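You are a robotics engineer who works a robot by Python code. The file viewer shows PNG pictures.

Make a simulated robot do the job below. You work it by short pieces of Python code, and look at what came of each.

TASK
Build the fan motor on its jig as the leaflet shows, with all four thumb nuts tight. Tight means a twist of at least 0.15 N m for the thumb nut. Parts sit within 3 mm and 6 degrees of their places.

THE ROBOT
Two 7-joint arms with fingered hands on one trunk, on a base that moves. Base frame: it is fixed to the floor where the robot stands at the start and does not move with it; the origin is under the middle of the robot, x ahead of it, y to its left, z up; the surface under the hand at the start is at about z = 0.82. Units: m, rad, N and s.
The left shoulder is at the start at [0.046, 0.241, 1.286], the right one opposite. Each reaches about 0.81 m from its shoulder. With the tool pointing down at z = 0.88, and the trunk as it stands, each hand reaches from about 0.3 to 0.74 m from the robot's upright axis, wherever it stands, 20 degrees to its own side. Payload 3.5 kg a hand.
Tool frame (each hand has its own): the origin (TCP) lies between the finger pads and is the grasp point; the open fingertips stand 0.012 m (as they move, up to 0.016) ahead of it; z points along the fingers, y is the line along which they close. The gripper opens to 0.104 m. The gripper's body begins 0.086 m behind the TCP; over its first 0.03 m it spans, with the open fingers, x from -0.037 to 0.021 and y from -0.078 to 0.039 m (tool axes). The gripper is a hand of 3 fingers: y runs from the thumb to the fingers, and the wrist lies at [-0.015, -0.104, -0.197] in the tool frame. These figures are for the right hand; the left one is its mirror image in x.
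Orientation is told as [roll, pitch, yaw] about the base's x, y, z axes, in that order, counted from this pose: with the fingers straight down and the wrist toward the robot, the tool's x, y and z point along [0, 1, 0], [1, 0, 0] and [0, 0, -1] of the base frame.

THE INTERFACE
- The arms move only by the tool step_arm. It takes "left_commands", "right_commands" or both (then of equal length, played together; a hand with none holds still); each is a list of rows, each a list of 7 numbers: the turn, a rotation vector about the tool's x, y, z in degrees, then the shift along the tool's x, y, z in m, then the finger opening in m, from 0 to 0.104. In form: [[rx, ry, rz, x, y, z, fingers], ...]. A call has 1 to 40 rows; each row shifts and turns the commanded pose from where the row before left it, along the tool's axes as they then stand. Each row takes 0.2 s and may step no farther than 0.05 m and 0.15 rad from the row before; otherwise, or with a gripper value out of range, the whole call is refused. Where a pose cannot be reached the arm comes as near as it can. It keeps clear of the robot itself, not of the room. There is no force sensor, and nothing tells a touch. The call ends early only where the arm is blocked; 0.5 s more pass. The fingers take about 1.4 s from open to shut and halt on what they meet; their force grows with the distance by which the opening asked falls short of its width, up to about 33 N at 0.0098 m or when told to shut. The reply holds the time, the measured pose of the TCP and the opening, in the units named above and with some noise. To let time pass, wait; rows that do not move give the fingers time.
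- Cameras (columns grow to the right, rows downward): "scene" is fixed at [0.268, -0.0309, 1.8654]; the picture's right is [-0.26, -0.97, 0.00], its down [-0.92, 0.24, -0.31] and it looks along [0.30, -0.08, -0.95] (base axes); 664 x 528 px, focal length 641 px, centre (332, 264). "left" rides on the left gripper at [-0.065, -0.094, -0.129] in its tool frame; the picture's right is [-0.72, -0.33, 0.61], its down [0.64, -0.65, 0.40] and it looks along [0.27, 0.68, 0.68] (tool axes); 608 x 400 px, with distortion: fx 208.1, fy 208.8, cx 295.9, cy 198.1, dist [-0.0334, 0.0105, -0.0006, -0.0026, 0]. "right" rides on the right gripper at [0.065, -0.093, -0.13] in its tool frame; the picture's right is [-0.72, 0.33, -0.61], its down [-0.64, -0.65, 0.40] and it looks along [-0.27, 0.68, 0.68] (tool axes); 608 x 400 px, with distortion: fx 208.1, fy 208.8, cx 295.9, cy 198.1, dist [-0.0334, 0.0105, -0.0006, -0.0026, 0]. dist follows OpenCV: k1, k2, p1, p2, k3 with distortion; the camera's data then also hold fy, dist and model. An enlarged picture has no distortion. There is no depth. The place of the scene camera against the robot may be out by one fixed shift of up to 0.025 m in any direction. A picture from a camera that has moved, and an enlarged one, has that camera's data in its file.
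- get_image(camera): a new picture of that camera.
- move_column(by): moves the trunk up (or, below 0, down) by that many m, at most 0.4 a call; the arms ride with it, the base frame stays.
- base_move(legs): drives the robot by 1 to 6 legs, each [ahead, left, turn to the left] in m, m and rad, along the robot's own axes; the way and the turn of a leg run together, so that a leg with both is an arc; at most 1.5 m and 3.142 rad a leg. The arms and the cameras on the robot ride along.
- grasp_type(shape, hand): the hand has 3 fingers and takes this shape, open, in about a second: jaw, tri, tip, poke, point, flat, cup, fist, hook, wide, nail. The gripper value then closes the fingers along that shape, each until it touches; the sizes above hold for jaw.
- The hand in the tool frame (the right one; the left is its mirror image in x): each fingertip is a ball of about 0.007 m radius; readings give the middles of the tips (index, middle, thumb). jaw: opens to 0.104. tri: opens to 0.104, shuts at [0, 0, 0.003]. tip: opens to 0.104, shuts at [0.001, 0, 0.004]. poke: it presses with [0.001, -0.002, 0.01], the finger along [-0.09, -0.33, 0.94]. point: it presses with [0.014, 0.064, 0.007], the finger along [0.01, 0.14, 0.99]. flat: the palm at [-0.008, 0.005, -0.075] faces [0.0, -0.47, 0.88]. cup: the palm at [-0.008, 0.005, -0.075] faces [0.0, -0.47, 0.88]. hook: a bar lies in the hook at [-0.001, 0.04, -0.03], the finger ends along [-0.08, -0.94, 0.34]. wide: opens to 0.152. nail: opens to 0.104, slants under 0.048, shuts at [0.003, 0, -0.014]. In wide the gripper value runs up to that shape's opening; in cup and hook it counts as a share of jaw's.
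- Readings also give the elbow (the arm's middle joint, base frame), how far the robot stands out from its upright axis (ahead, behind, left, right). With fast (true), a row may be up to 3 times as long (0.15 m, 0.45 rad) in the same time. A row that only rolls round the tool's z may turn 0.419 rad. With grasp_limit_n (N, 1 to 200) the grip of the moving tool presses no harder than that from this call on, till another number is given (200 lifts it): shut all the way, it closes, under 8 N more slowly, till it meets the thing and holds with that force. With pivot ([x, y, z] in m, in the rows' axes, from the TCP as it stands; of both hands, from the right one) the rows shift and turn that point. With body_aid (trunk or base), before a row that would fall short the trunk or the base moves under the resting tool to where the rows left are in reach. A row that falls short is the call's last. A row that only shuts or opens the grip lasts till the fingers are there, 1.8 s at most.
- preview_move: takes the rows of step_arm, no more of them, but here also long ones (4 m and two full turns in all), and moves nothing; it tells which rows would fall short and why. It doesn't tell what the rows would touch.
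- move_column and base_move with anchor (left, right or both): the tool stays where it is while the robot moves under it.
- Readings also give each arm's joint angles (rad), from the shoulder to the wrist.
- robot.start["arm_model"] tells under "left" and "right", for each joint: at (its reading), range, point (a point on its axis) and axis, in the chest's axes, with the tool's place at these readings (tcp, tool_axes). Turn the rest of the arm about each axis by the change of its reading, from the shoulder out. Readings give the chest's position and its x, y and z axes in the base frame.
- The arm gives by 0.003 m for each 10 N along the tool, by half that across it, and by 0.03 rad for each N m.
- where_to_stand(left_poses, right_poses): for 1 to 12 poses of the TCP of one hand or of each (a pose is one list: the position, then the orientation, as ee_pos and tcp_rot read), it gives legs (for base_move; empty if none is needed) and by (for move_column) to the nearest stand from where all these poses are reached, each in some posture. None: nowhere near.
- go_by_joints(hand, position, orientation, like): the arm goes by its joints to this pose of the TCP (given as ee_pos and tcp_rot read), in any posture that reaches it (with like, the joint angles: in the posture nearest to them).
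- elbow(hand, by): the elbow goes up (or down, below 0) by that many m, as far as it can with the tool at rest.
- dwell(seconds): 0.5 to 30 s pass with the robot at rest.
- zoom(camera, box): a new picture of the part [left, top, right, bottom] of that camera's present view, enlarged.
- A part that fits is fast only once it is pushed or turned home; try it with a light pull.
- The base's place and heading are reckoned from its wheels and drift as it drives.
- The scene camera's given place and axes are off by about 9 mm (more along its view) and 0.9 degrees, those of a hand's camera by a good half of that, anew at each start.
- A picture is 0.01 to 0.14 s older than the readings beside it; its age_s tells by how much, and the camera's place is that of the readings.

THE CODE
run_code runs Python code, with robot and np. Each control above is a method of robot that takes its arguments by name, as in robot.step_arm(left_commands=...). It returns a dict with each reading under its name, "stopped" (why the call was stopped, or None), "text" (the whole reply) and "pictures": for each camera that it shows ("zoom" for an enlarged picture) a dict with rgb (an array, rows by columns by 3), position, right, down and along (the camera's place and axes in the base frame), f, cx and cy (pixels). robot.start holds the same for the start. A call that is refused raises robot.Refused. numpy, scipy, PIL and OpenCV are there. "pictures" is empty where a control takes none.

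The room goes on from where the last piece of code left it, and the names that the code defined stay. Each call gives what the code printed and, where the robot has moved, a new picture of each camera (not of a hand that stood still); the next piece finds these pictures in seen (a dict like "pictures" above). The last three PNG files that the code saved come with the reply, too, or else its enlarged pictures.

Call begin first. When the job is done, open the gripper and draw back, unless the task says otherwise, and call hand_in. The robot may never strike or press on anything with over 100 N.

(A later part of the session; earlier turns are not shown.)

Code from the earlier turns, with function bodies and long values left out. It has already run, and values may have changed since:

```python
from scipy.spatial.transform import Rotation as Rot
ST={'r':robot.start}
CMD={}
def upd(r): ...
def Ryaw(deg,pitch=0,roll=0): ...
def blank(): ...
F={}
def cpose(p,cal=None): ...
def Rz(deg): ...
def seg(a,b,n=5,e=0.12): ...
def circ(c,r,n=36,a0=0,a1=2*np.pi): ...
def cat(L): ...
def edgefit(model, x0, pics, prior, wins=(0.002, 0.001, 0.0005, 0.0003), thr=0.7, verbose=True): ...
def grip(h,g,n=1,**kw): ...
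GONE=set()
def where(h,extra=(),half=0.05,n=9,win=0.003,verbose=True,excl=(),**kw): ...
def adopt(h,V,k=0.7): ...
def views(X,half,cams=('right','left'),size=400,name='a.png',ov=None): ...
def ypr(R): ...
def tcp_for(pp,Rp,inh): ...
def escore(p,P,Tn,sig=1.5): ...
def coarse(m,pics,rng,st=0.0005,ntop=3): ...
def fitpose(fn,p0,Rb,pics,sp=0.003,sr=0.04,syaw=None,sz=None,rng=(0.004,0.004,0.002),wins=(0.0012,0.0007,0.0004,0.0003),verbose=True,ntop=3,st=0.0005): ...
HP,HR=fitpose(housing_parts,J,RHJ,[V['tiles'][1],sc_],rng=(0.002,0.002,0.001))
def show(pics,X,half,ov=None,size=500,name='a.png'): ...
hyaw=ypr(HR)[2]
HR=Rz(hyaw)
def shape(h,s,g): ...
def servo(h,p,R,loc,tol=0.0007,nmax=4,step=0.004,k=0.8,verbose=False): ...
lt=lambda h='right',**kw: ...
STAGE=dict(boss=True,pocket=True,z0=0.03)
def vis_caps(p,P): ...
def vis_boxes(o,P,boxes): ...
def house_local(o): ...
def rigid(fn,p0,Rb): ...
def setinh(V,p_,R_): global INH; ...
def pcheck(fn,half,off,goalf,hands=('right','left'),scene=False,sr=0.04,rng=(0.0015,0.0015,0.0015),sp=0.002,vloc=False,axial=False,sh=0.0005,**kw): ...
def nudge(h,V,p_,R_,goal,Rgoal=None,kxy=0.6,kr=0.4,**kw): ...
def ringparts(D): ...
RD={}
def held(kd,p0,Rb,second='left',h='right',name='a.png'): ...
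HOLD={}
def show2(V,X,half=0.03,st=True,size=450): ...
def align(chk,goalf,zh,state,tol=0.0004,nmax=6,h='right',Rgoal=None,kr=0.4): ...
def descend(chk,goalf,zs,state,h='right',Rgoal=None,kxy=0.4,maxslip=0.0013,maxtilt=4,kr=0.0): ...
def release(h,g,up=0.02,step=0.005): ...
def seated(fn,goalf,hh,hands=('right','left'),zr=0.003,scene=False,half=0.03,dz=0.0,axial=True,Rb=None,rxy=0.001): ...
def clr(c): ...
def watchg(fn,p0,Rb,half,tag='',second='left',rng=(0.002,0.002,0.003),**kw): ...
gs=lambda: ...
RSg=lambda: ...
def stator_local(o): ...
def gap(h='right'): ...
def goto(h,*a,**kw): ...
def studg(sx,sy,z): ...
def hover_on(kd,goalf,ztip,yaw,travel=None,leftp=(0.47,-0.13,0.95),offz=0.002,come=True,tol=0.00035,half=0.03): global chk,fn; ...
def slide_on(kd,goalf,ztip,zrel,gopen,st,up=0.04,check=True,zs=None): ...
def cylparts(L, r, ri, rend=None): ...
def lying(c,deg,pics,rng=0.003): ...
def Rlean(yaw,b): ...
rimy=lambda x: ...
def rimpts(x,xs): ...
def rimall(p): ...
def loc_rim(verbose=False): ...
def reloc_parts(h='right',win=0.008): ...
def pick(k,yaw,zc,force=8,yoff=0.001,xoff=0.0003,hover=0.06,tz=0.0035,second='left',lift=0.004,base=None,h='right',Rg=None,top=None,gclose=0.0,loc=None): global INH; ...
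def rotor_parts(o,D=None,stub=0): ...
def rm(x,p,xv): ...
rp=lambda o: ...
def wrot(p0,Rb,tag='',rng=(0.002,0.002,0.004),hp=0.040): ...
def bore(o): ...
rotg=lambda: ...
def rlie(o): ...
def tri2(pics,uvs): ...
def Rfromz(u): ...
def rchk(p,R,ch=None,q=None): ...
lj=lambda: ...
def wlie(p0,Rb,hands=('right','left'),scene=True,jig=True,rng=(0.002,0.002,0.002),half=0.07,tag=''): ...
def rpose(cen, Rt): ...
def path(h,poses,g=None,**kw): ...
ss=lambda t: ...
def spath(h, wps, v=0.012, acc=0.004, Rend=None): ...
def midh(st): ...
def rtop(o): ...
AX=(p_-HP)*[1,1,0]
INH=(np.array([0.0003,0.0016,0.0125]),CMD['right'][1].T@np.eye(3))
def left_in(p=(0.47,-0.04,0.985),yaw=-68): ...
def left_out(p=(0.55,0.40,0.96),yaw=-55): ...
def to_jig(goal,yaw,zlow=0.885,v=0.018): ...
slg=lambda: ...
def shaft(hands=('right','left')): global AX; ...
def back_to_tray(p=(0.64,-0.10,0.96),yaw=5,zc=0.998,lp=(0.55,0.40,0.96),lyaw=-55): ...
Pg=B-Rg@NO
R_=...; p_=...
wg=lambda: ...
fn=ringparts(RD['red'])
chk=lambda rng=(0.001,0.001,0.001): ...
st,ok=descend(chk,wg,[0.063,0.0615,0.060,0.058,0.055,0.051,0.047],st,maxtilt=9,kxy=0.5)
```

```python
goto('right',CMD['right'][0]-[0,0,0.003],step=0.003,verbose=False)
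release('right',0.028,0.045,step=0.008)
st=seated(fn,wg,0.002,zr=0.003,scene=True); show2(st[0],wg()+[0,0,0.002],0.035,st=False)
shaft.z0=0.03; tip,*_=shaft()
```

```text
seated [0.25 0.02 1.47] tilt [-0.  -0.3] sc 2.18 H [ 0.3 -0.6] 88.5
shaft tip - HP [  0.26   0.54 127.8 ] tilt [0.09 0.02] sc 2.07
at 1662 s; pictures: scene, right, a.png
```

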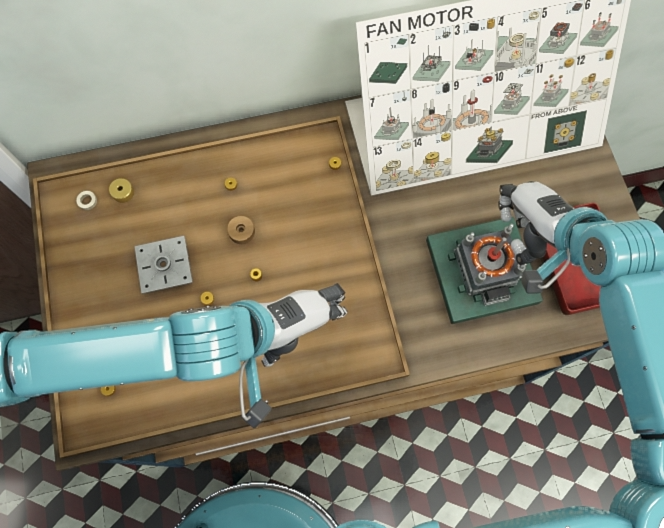

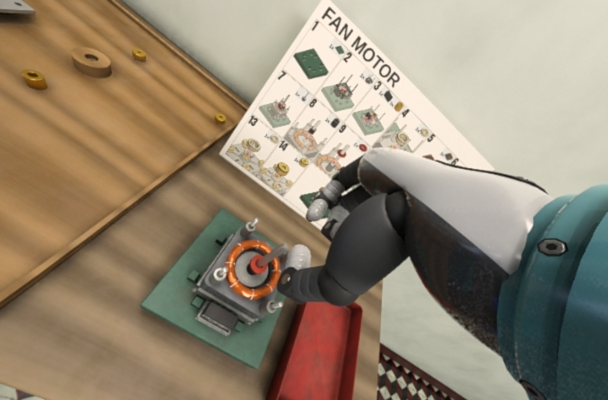

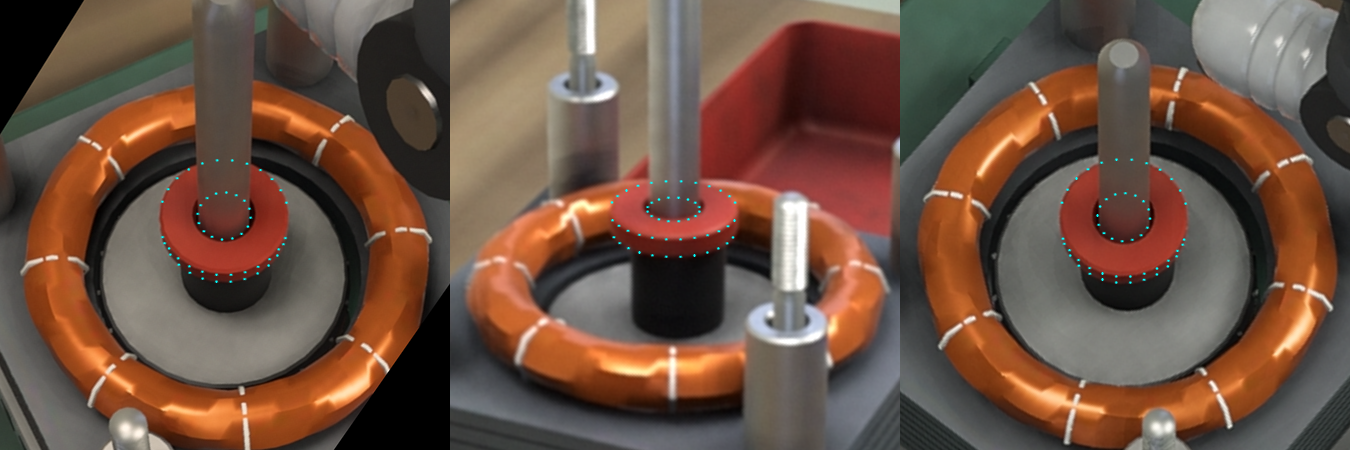

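```python
back_to_tray(lp=(0.56,0.36,0.94),lyaw=-62)
shape('right','jaw',0.10)
PC=np.mean([F['ph%d'%i] for i in range(4)],0); print(PC)
goto('right',[PC[0]+0.0,PC[1]-0.01,0.93],Ryaw(-1.8),verbose=False)
VR=where('right',[PC],half=0.06); VL=where('left',[PC],half=0.06); adopt('right',VR,1.0)
pics=[VR['tiles'][0],VL['tiles'][0]]
us=show(pics,PC,0.06,size=750)
```

```text
jaw 0.0972 [[0.0064, 0.0516, 0.0054], [-0.0107, 0.0562, 0.0041], [0.0, -0.0579, 0.002]]
[0.6701 0.1537 0.8472]
loc 8 [ 0.03 -0.04 -0.15] [ 0.7 -0.4  0.6] res [0.02 0.02 0.02 0.05 0.1  0.03 0.33 0.01]
right true [0.6702 0.144  0.9293] true-cmd mm [ 0.1  0.4 -0.7] deg [-0.3   0.23  0.31]
loc 5 [-0.06  0.   -0.13] [-0.4  0.9  0.7] res [0.06 0.11 0.05 0.09 0.06]
left true [0.5593 0.3598 0.9391] true-cmd mm [-0.7 -0.2 -0.9] deg [-0.4  -0.02 -0.07]
at 1677 s; pictures: scene, right, left, a.png
```

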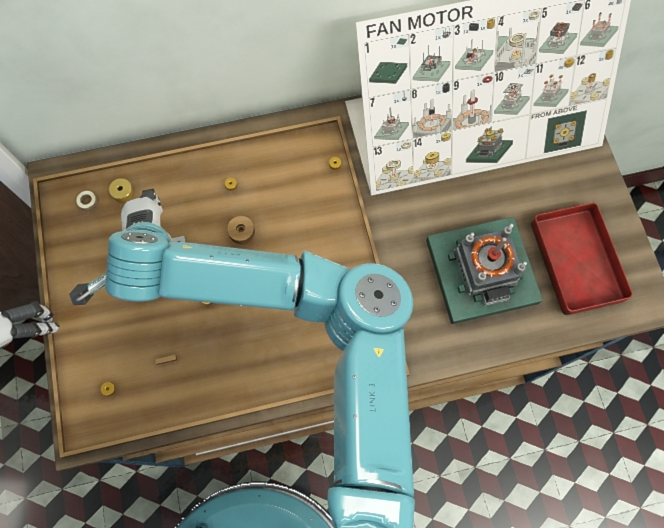

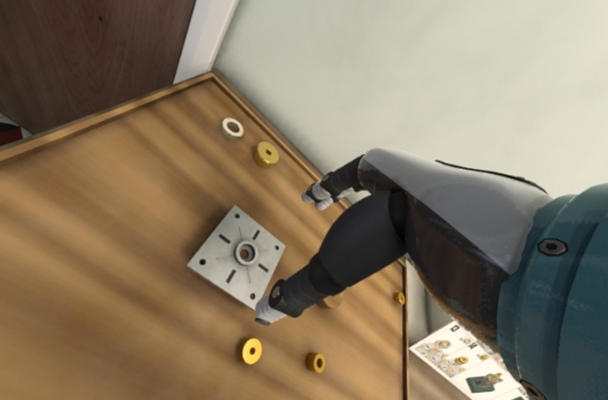

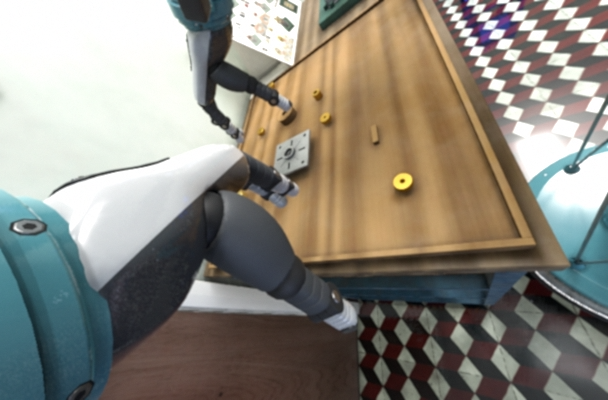

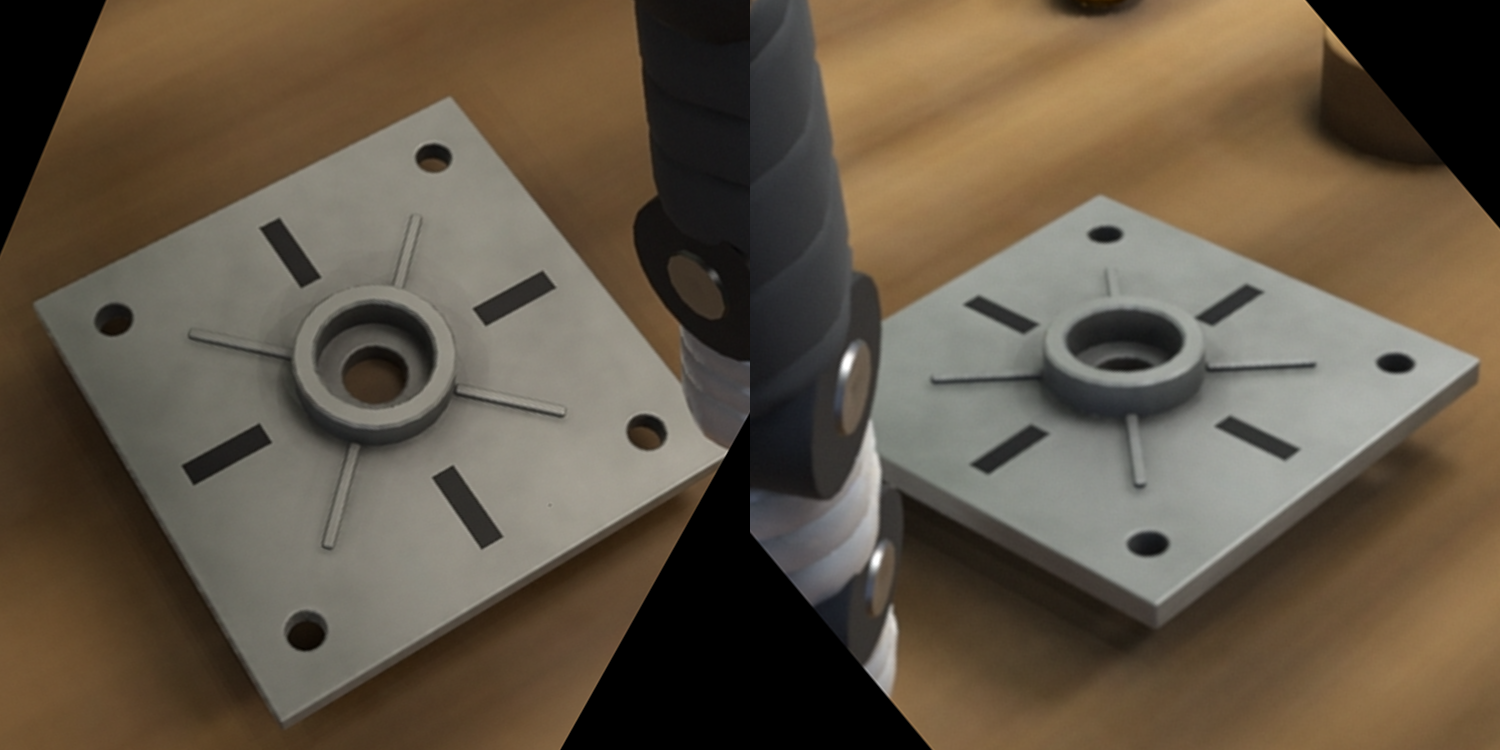

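```python
PD=np.array([0.0395,0.004,0.003,0.0128,0.0093,0.0065,0.017,0.0295,0.0017])
def plate_parts(o,D=None,ov=None):
    w,t,rh,ro,ri,hb,s0,s1,sw=PD if D is None else D; L=[]; ov=o if ov is None else ov; a=np.arctan2(ov[1],ov[0])
    for k in range(4):
        R=Rz(90*k); near=(R.T@ov)[0]>0.05
        L.append(seg(R@[w,-0.035,-t if near else 0],R@[w,0.035,-t if near else 0],12,0)); L.append(circ(R@[0.03093,0.03093,0],rh,10))
        for s in (-1,1): L.append(seg(R@[s0+0.002,s*sw,0],R@[s1-0.002,s*sw,0],4,0))
        L.append(seg(R@[s1,-0.0005,0],R@[s1,0.0005,0],2,0)); L.append(seg(R@[s0,-0.0005,0],R@[s0,0.0005,0],1,0))
    L+=[circ([0,0,hb],ro,10,a+np.pi-1.4,a+np.pi+1.4),circ([0,0,hb],ri,16)]
    return L
pics=[VR['tiles'][0],VL['tiles'][0]]
def m(x,p,xv):
    R=Rz(-1.8+np.degrees(x[3])); c=PC+x[:3]; o=R.T@(cpose(p)[0]-c); P,Tn=cat(plate_parts(o,PD+x[4:],Rz(1.8)@(cpose(p)[0]-PC))); return P@R.T+c,Tn@R.T
x=edgefit(m,np.zeros(13),pics,[0.001]*3+[0.02]+[0.001]*9,wins=(0.0015,0.001,0.0006,0.0004,0.0003))
print((x[:3]*1000).round(2),np.degrees(x[3]),((PD+x[4:])*1000).round(2))
show(pics,PC,0.06,lambda u:m(x,u,x)[0],size=750)
PD=PD+x[4:]; PC=PC+x[:3]; pyaw=-1.8+np.degrees(x[3])
```

```text
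fit pts [(132, 158), (123, 158)] med mm 0.105
[0.03 0.02 0.13] -0.0185697819884163 [40.73  0.64  2.94 12.58  9.35  6.58 17.77 29.92  1.88]
at 1677 s; pictures: a.png
```

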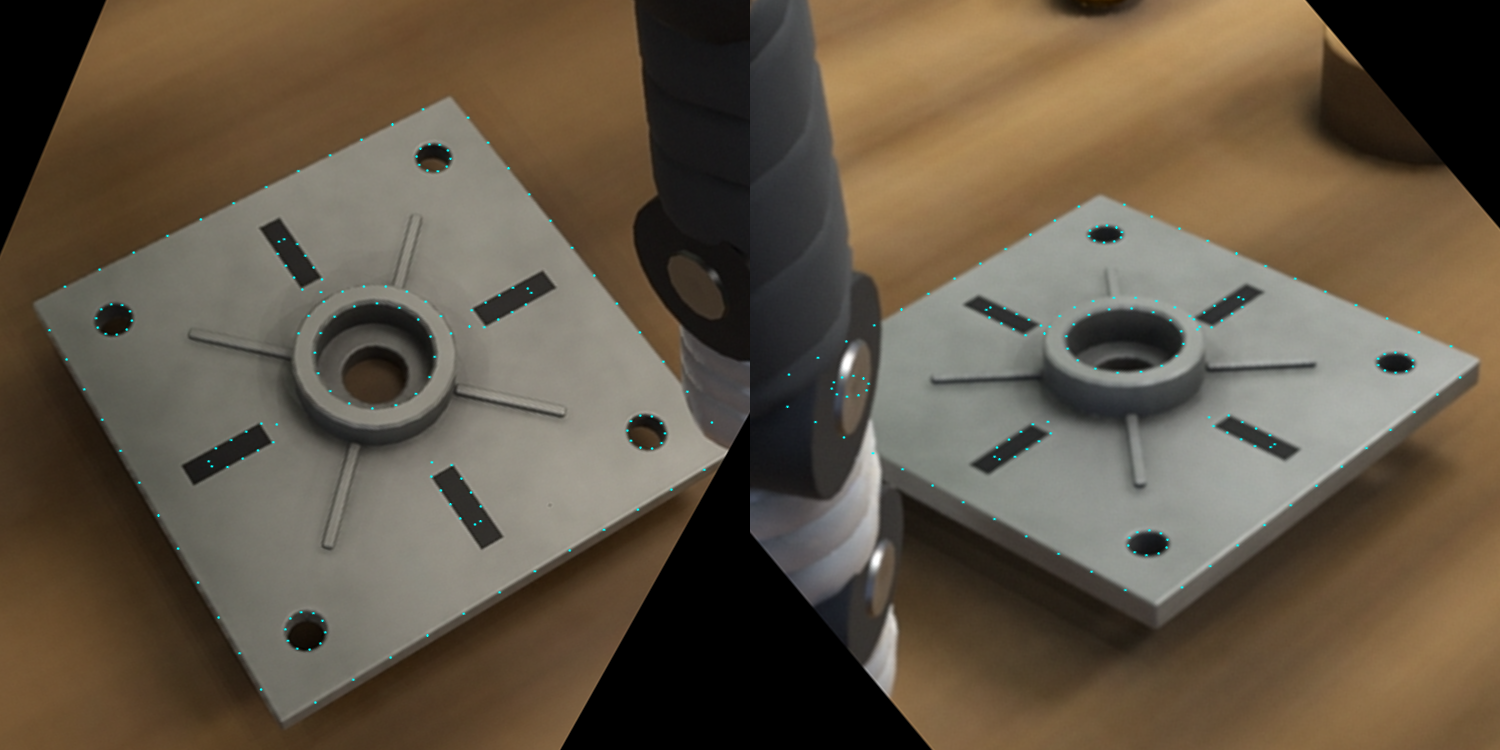

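```python
PD[6]=0.020; PD[7]=0.0335
def m(x,p,xv):
    R=Rz(pyaw+np.degrees(x[3])); c=PC+x[:3]; o=R.T@(cpose(p)[0]-c); P,Tn=cat(plate_parts(o,PD+x[4:],Rz(1.8)@(cpose(p)[0]-PC))); return P@R.T+c,Tn@R.T
x=edgefit(m,np.zeros(13),pics,[0.001]*3+[0.02]+[0.001]*9,wins=(0.0015,0.001,0.0006,0.0004,0.0003))
PD=PD+x[4:]; PC=PC+x[:3]; pyaw=pyaw+np.degrees(x[3]); print(PD*1000,PC,pyaw)
def mt(x,p,xv):
    R=Rz(pyaw); L=[seg(Rz(90*k)@[PD[0],-0.035,-x[0]],Rz(90*k)@[PD[0],0.035,-x[0]],20,0) for k in (1,2)]; P,Tn=cat(L); return P@R.T+PC,Tn@R.T
print('thickness',edgefit(mt,[0.004],pics[1:],[0.002],wins=(0.001,0.0005),thr=0.3))
grip('right',0.10,4); upd(robot.dwell(seconds=0.5)); print(ST['r']['right_fingertips'])
Rg=Ryaw(pyaw); Pg=PC+[0,0,-0.0045]-Rg@[-0.001,0.0,0.0037]
goto('left',[0.55,0.37,0.93],Ryaw(-55),verbose=False)
goto('right',Pg+[0,0,0.03],Rg,step=0.015,verbose=False)
V=servo('right',Pg+[0,0,0.017],Rg,lt(),tol=0.0007,k=0.7)
V=servo('right',Pg,Rg,lt(),tol=0.0006,k=0.6)
us=views(PC,0.07,size=650)
```

```text
fit pts [(153, 158), (138, 158)] med mm 0.099
[40.7638  0.5421  2.9349 12.5724  9.3509  6.5892 20.0636 33.8547  1.8889] [0.6701 0.1537 0.8473] -1.8007053707242304
fit pts [(36, 40)] med mm 0.116
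thickness [0.0049]
[[0.0064, 0.0516, 0.0054], [-0.0107, 0.0562, 0.0041], [0.0, -0.0579, 0.002]]
  servo err [ 0.8  0.7 -0.4] rot 0.25
  servo err [ 0.5 -0.4 -0.4] rot 0.25
  servo err [ 0.7 -0.4  0.9] rot 0.25
  servo err [-0.2 -0.3  0.8] rot 0.25
  servo err [-0.2 -0.3 -0.6] rot 0.26
  servo err [-0.1 -0.5  0.2] rot 0.29
at 1688 s; pictures: scene, right, left, a.png
```

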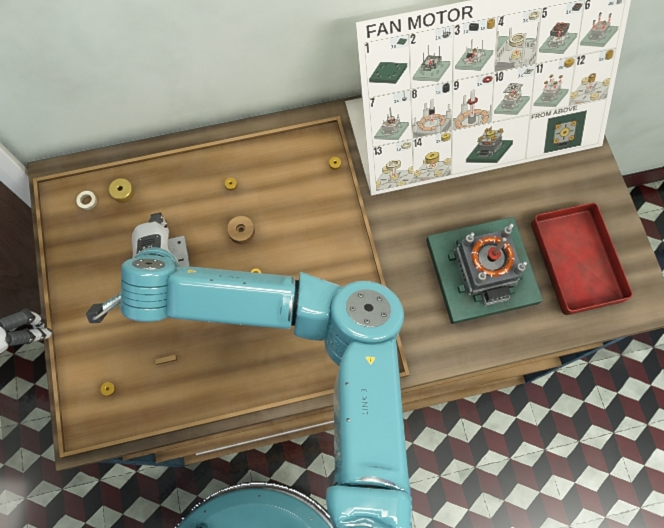

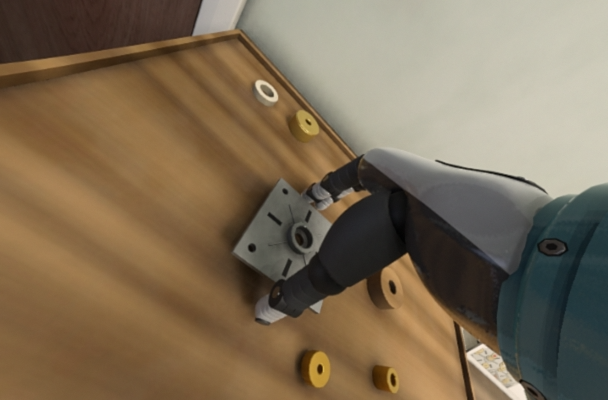

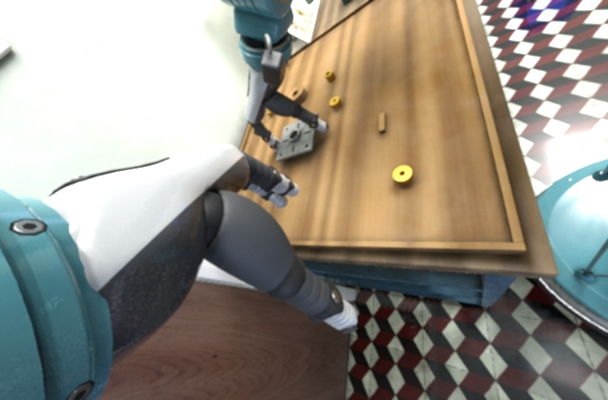

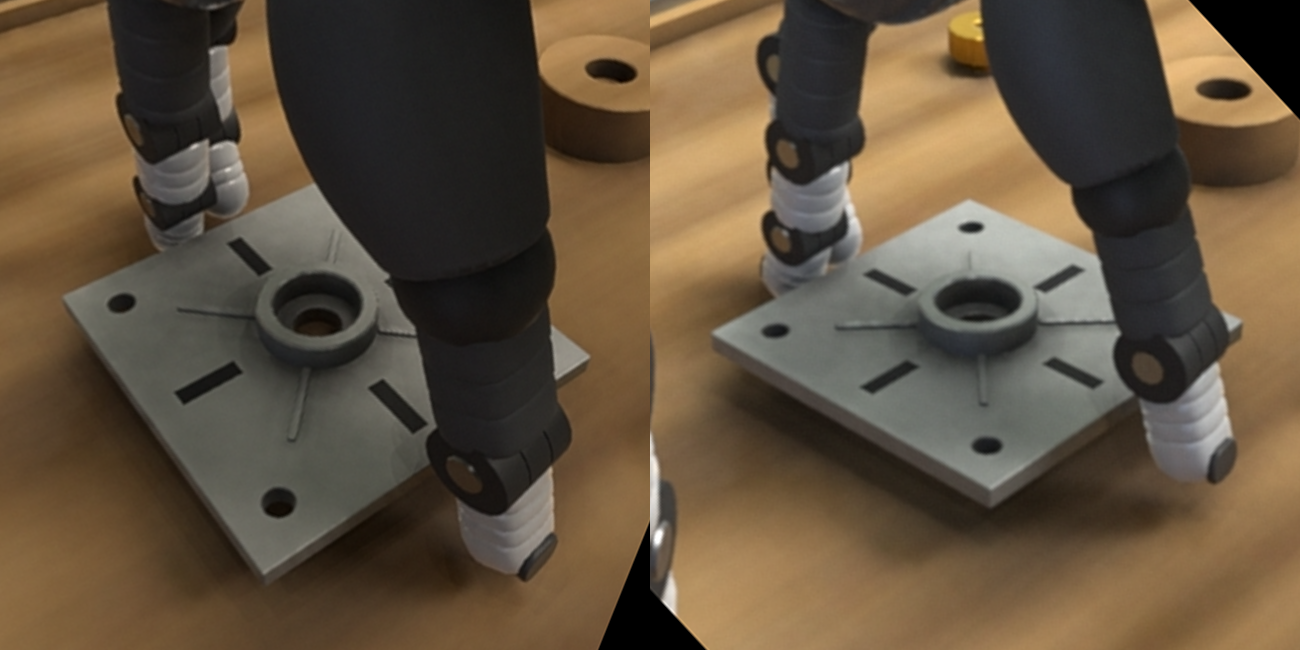

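```python
grip('right',0.104,2); upd(robot.dwell(seconds=0.5)); print(ST['r']['right_fingertips'])
grip('right',0.085,3,grasp_limit_n=12); upd(robot.dwell(seconds=0.5)); print(ST['r']['right_grip_width'],ST['r']['right_fingertips'])
goto('left',[0.66,0.42,0.90],Ryaw(-85),verbose=False)
us=views(PC+[0,0,0.01],0.07,size=650)
```

```text
[[0.0059, 0.0574, 0.0023], [-0.0108, 0.0583, 0.0029], [-0.0003, -0.0592, 0.0011]]
0.0864 [[0.0063, 0.0503, 0.0038], [-0.0114, 0.0504, 0.0039], [-0.0003, -0.0493, 0.0036]]
at 1698 s; pictures: scene, right, left, a.png
```

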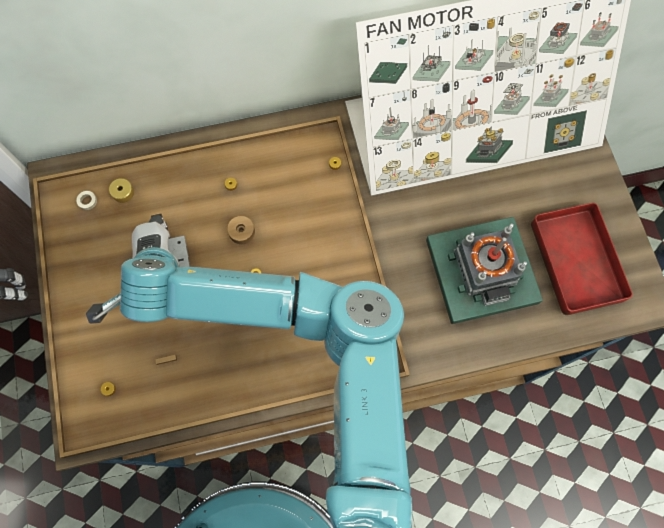

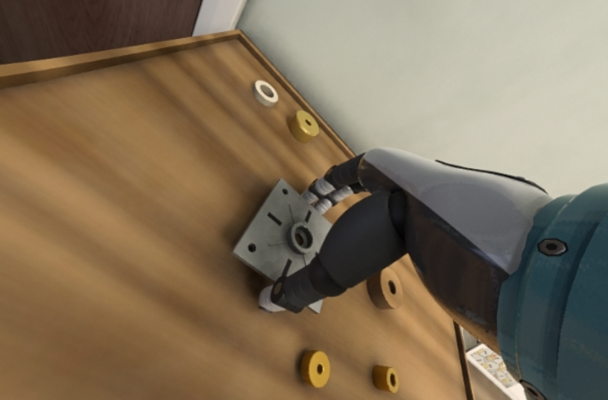

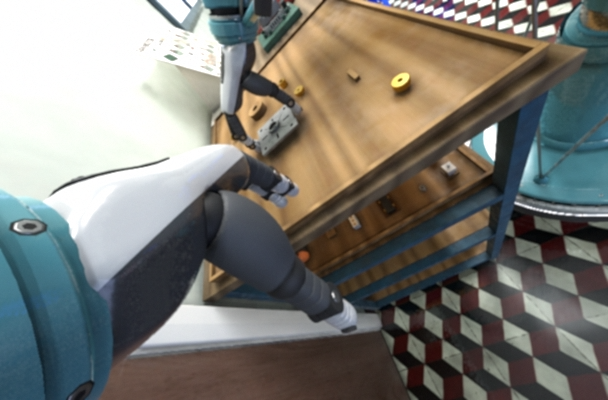

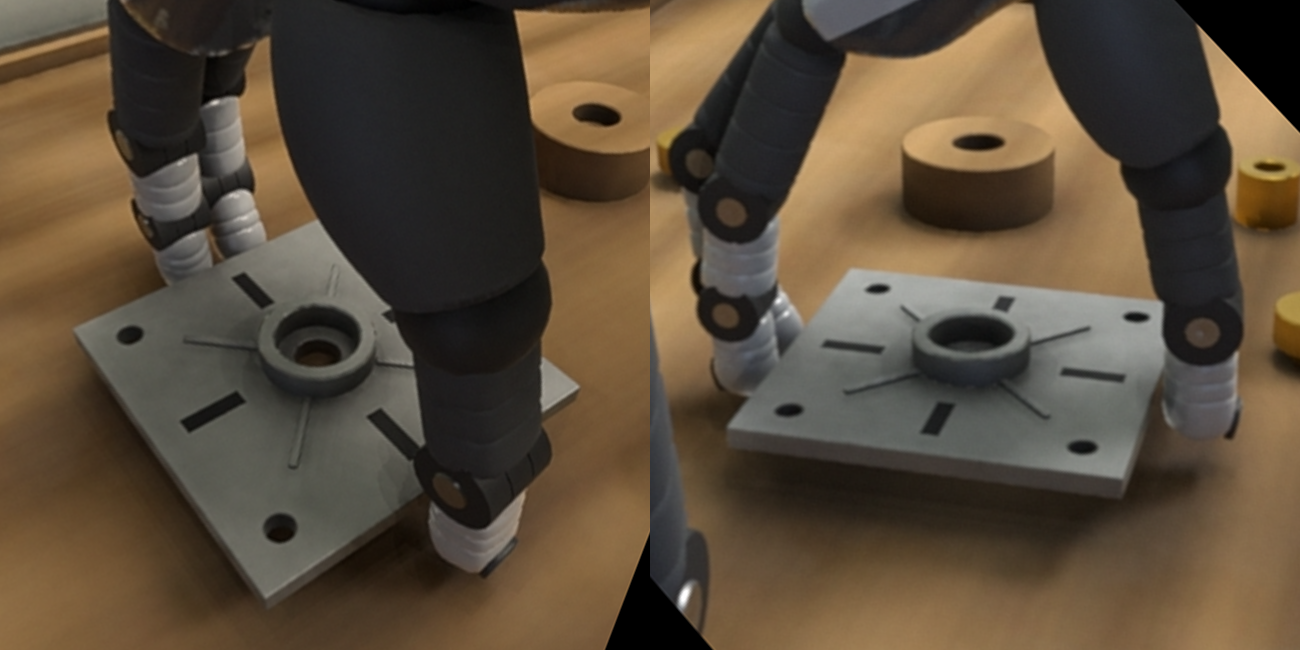

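```python
goto('right',CMD['right'][0]+[-0.0005,0,-0.002],step=0.002,verbose=False)
for k in range(4): GONE.add('ph%d'%k)
grip('right',0.072,3,grasp_limit_n=14); upd(robot.dwell(seconds=0.7)); print(ST['r']['right_grip_width'],ST['r']['right_fingertips'])
P1=CMD['right'][0].copy(); goto('right',P1+[0,0,0.006],step=0.004,verbose=False); upd(robot.dwell(seconds=1))
V,p_,R_=watchg(plate_parts,PC+[0,0,0.006],Rz(pyaw),0.06,'lift',sr=0.03)
for i in range(3):
    for k in range(2):
        goto('right',P1+[0,-0.012,0.003],step=0.016,verbose=False); goto('right',P1+[0,0,0.006],step=0.016,verbose=False)
    upd(robot.dwell(seconds=2)); V,p_,R_=watchg(plate_parts,p_,R_,0.06,'jog',sr=0.03)
print(ST['r']['right_fingertips'])
```

```text
0.0714 [[0.0073, 0.0424, 0.0041], [-0.0111, 0.0396, 0.004], [0.0001, -0.0452, 0.0028]]
lift t 1703.8 pos [0.6688 0.1539 0.8566] in hand [-0.5 -0.8 -7.4] ypr [ 0.73 -0.56 -1.47] sc 1.47 0.0703 t-c [-0.1 -0.3 -1.3]
jog t 1709.5 pos [0.6685 0.1533 0.8569] in hand [-0.8 -0.6 -7.7] ypr [ 1.52 -1.12 -1.24] sc 1.51 0.0706 t-c [-0.5 -0.6 -1.4]
jog t 1715.1 pos [0.6695 0.153  0.8576] in hand [-0.8 -0.6 -8.2] ypr [ 2.09 -1.86 -0.98] sc 1.60 0.0706 t-c [ 0.5 -0.9 -1.1]
jog t 1720.7 pos [0.6685 0.1525 0.8582] in hand [-0.9 -0.3 -8. ] ypr [ 2.95 -3.04 -0.57] sc 1.55 0.0706 t-c [-0.8 -1.3 -0.2]
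[[0.0063, 0.0421, 0.0041], [-0.011, 0.0428, 0.0037], [-0.0005, -0.0469, 0.0032]]
at 1721 s; pictures: scene, right, a.png
```

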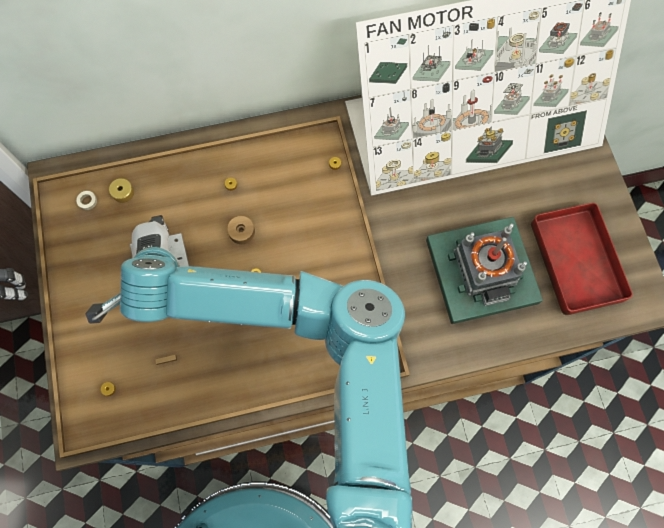

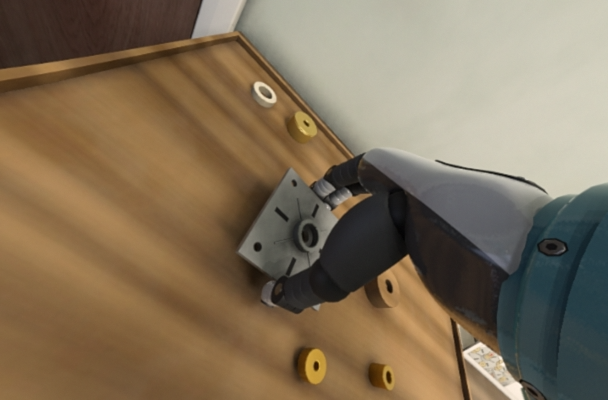

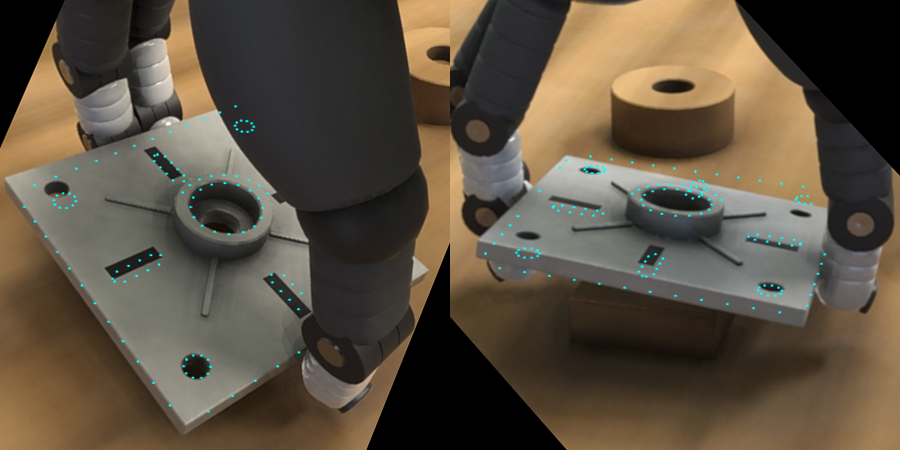

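```python
def fitwide(fn,p0,Rb,pics,da=(-0.1,-0.05,0,0.05,0.1),rng=(0.002,0.002,0.003)):
    best=None
    for a in da:
        for b in da:
            R=Rot.from_rotvec([a,b,0]).as_matrix()@Rb; m=rigid(fn,p0,R); g=coarse(m,pics,rng,0.001,1)[0]; m2=rigid(fn,p0+g,R); z=np.zeros(6)
            s=np.mean([escore(p,*m2(z,p,z)).mean() for p in pics])
            if best is None or s>best[0]: best=(s,p0+g,R)
    p_,R_=fitpose(fn,best[1],best[2],pics,sr=0.1,sp=0.004,rng=(0.001,0.001,0.001),wins=(0.002,0.0015,0.001,0.0006,0.0004,0.0003),verbose=False)
    return fitpose(fn,p_,R_,pics,sr=0.1,sp=0.004,rng=None,verbose=False)
p_,R_=fitwide(plate_parts,p_,R_,V['pics']); setinh(V,p_,R_); print(ypr(R_),INH[0]*1000,fitpose.s)
for i in range(3):
    for k in range(2):
        goto('right',P1+[0,-0.012,0.003],step=0.016,verbose=False); goto('right',P1+[0,0,0.006],step=0.016,verbose=False)
    upd(robot.dwell(seconds=2)); V,p_,R_=watchg(plate_parts,p_,R_,0.06,'jog',sr=0.1)
print(ST['r']['right_fingertips'])
```

```text
[ 7.86 -7.01  0.26] [ 0.4726 -0.1215 -9.0153] 3.1086770874973
jog t 1726.3 pos [0.6698 0.154  0.8602] in hand [ 0.4 -0.1 -8.9] ypr [ 8.54 -6.96  0.2 ] sc 3.09 0.0706 t-c [ 0.2 -1.2  0.8]
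jog t 1731.6 pos [0.6697 0.1542 0.8592] in hand [ 0.4 -0.  -8.9] ypr [ 8.91 -7.01  0.27] sc 3.10 0.0706 t-c [ 0.1 -0.9 -0.2]
jog t 1737.2 pos [0.6698 0.1547 0.8591] in hand [ 0.4 -0.  -8.8] ypr [ 9.04 -7.02  0.25] sc 3.07 0.0706 t-c [ 0.1 -0.4 -0.2]
[[0.0063, 0.0421, 0.0041], [-0.011, 0.0428, 0.0037], [-0.0005, -0.0469, 0.0032]]
at 1737 s; pictures: scene, a.png
```

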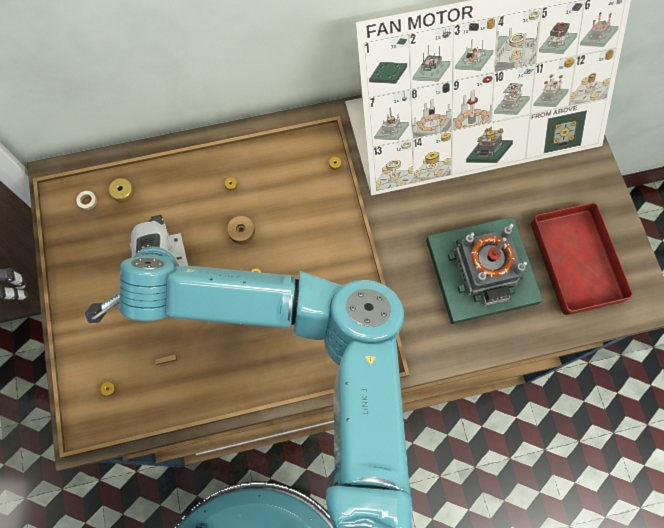

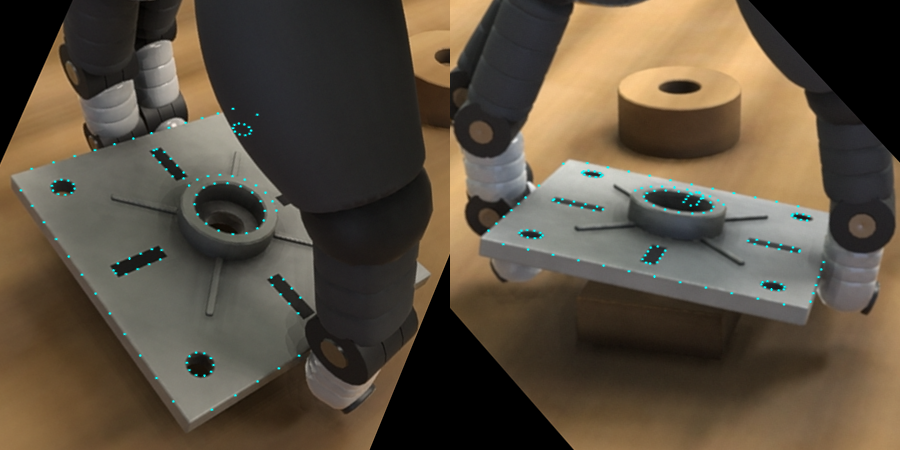

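```python
HOLD['right']=0.0872
pt,Rt=tcp_for(PC+[0,0,0.016],Rz(hyaw-90),INH)
goto('right',P1+[0,0,0.013],step=0.004,verbose=False)
goto('right',pt,Rt,step=0.004,astep=0.04,verbose=False); upd(robot.dwell(seconds=1))
V,p_,R_=watchg(plate_parts,PC+[0,0,0.016],Rz(hyaw-90),0.06,'level',sr=0.1)
upd(robot.dwell(seconds=5))
V,p_,R_=watchg(plate_parts,p_,R_,0.06,'level',sr=0.1); print(ST['r']['right_fingertips'],gap())
T=np.array(ST['r']['right_fingertips']); print('tips in plate frame',((T-INH[0])@INH[1]*1000).round(1))
show(V['pics'],p_,0.06,fitpose.ov,size=700)
```

```text
level t 1741.4 pos [0.6697 0.154  0.8624] in hand [ 0.4 -0.  -8.8] ypr [-0.23 -0.3  -1.15] sc 3.33 0.0706 t-c [-0.4  0.3 -0.9]
level t 1747.4 pos [0.6697 0.1541 0.8624] in hand [ 0.4  0.  -8.8] ypr [-0.22 -0.31 -1.13] sc 3.27 0.0706 t-c [-0.4  0.3 -0.9]
[[0.0063, 0.0421, 0.0041], [-0.011, 0.0428, 0.0037], [-0.0005, -0.0469, 0.0032]] 0.089
tips in plate frame [[ 40.4   1.5 -18.4]
 [ 40.6 -15.5 -15.2]
 [-48.   -0.3  -6.3]]
at 1747 s; pictures: scene, right, a.png
```

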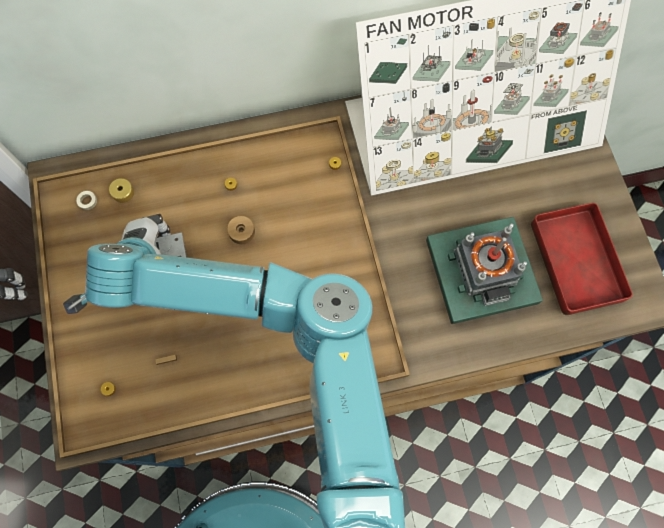

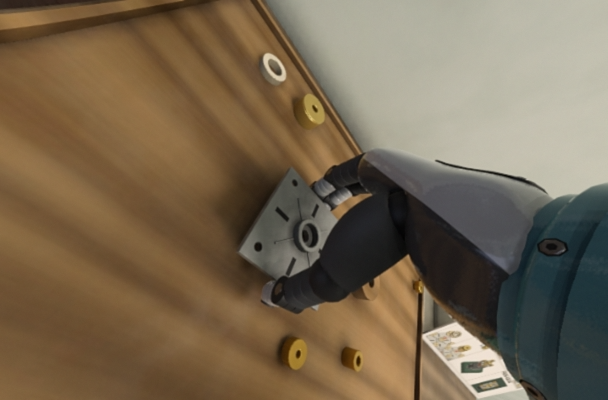

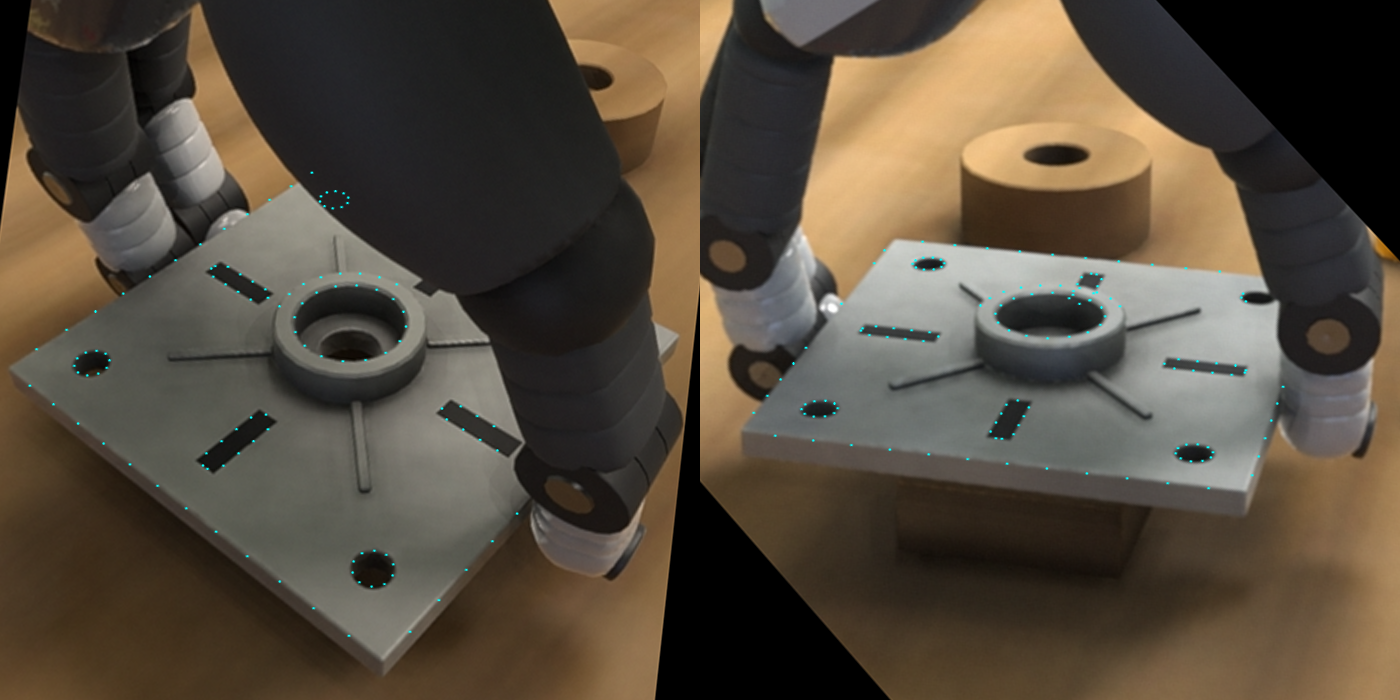

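```python
HOLD['right']=0.08
print(STAGE); blank()
```

```text
{'boss': False, 'pocket': True, 'z0': 0.072, 'walls': False, 'boxes': [([-0.039, 0.037, 0], [0.039, 0.0395, 0.0222]), ([-0.039, -0.0395, 0], [0.039, -0.037, 0.0222]), ([0.037, -0.039, 0], [0.0395, 0.039, 0.0222]), ([-0.0395, -0.039, 0], [-0.037, 0.039, 0.0222]), ([-0.0205, 0.0597, 0], [0.0205, 0.0616, 0.0105]), ([-0.0205, 0.0425, 0], [-0.0186, 0.0616, 0.0105]), ([0.0186, 0.0425, 0], [0.0205, 0.0616, 0.0105]), ([-0.0175, 0.0455, 0], [0.0175, 0.0587, 0.0285]), ([-0.009, -0.009, 0], [0.009, 0.009, 0.0105]), ([-0.013, -0.013, 0], [0.013, 0.013, 0.02]), ([-0.038, -0.038, 0.0255], [0.038, 0.038, 0.048]), ([-0.026, -0.026, 0.02], [0.026, 0.026, 0.056])], 'more': <function stator_local at 0x7ff0a06b9a80>}
at 1747 s; pictures: a.png
```

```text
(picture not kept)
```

```python
OCCP=[None]
def house_pts(p):
    o=cpose(p)[0]; P,Tn=house_local(HR.T@(o-HP)); W=P@HR.T+HP; ok=vis_caps(p,W)
    if OCCP[0] is not None:
        c,R,e=OCCP[0]; ok&=vis_boxes(R.T@(o-c),(W-c)@R,[([-0.0408-e,-0.0408-e,-0.005-e],[0.0408+e,0.0408+e,e])])
    if ok.sum()<2: ok[:2]=True
    return P[ok],Tn[ok]
PD[5]=0.0063
plg=lambda: HP+[0,0,0.0757]; plR=lambda: Rz(hyaw-90)
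def chk(rng=(0.001,0.001,0.001),scene=True):
    p,R,_=CMD['right']; OCCP[0]=(p+R@INH[0],R@INH[1],0.003)
    return pcheck(plate_parts,0.06,[0,0,0],plg,rng=rng,sr=0.04,sh=0.0002,scene=scene)
pt,Rt=tcp_for(plg()+[-0.002,-0.001,0.066],plR(),INH)
c=CMD['right'][0].copy()
path('right',spath('right',[[c[0],c[1],0.885]],v=0.008))
path('right',spath('right',[[0.61,-0.08,0.885],[0.535,-0.20,pt[2]],pt],v=0.016,Rend=Rt))
left_in(p=(0.47,-0.03,0.96))
st=chk((0.003,0.003,0.002)); print(INH[0]*1000,ST['r']['right_joint angles'])
show2(st[0],plg()+[0,0,0.03],0.07,st=True,size=560)
```

```text
part-goal [ 0.85  0.46 64.83] tilt [-2.4 -1.4] yaw -89.5 slip [ 0.2 -0.4  1.1] sc 3.11 H [ 0.3 -0.6] 88.5 t-c [ 3.3  1.4 -0.1]
[ 0.6403 -0.3406 -7.7376] [1.405, 1.703, -1.079, 1.806, 1.391, -1.192, 0.171]
at 1761 s; pictures: scene, right, left, a.png
```

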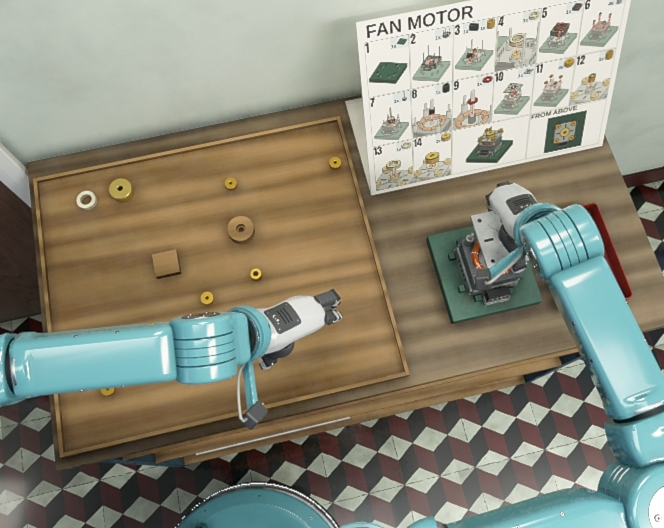

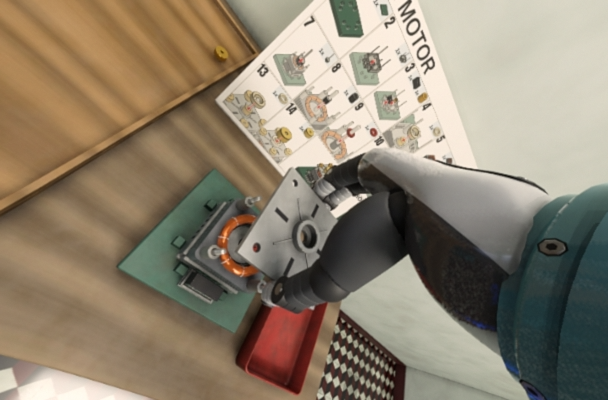

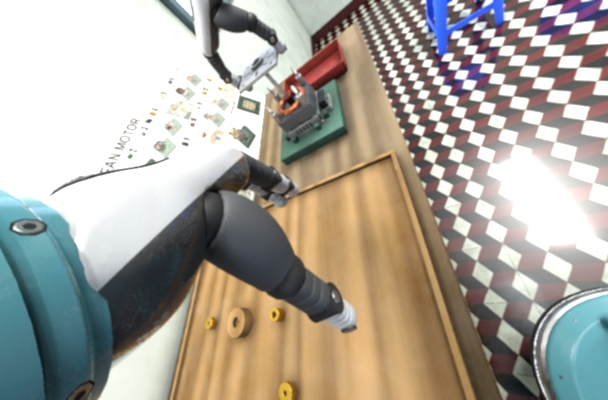

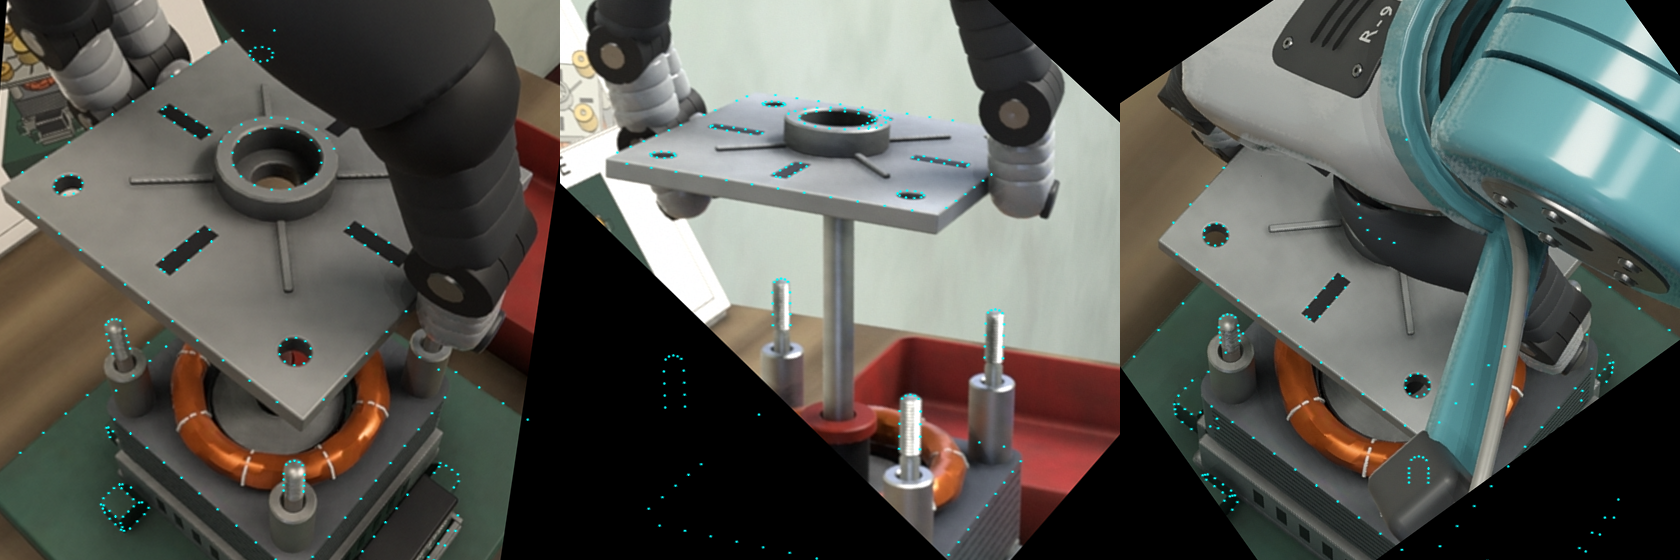

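```python
nudge('right',*st,plg()+[0,0,0.060],plR(),kxy=0.8,kr=0.9,step=0.005); st=chk()
nudge('right',*st,plg()+[0,0,0.042],plR(),kxy=0.7,kr=0.6,step=0.005); st=chk()
nudge('right',*st,plg()+[0,0,0.027],plR(),kxy=0.6,kr=0.6,step=0.006); st=chk()
st=align(chk,plg,0.0235,st,tol=0.0004,nmax=4,Rgoal=plR,kr=0.6); print(INH[0]*1000,ypr(st[2]),hyaw-90)
show2(st[0],plg()+[0,0,0.02],0.06,st=True,size=560)
```

```text
part-goal [ 0.45  0.78 60.12] tilt [-0.6 -0.2] yaw -90.2 slip [ 0.  -0.1 -0.1] sc 2.92 H [ 0.3 -0.5] 88.5 t-c [ 3.7  2.  -0.1]
  part-goal [-0.66  0.01 42.56] tilt [-0.2 -0.4] yaw -89.7 slip [-0.   0.3  0.3] sc 3.00 H [ 0.2 -0.6] 88.5 t-c [2.6 1.9 0.8]
  part-goal [-0.39 -1.2  26.41] tilt [0.  0.1] yaw -90.2 slip [ 0.  -0.1 -0.1] sc 3.05 H [ 0.3 -0.5] 88.5 t-c [2.6 0.7 0.1]
  part-goal [-0.08 -0.31 23.11] tilt [-0.   0.1] yaw -90.2 slip [ 0. -0. -0.] sc 3.02 H [ 0.2 -0.5] 88.5 t-c [ 2.7  0.9 -0.3]
[ 0.6105 -0.2781 -7.6483] [-0.05 -0.03 -1.66] -1.4935662797267923
at 1767 s; pictures: scene, right, a.png
```

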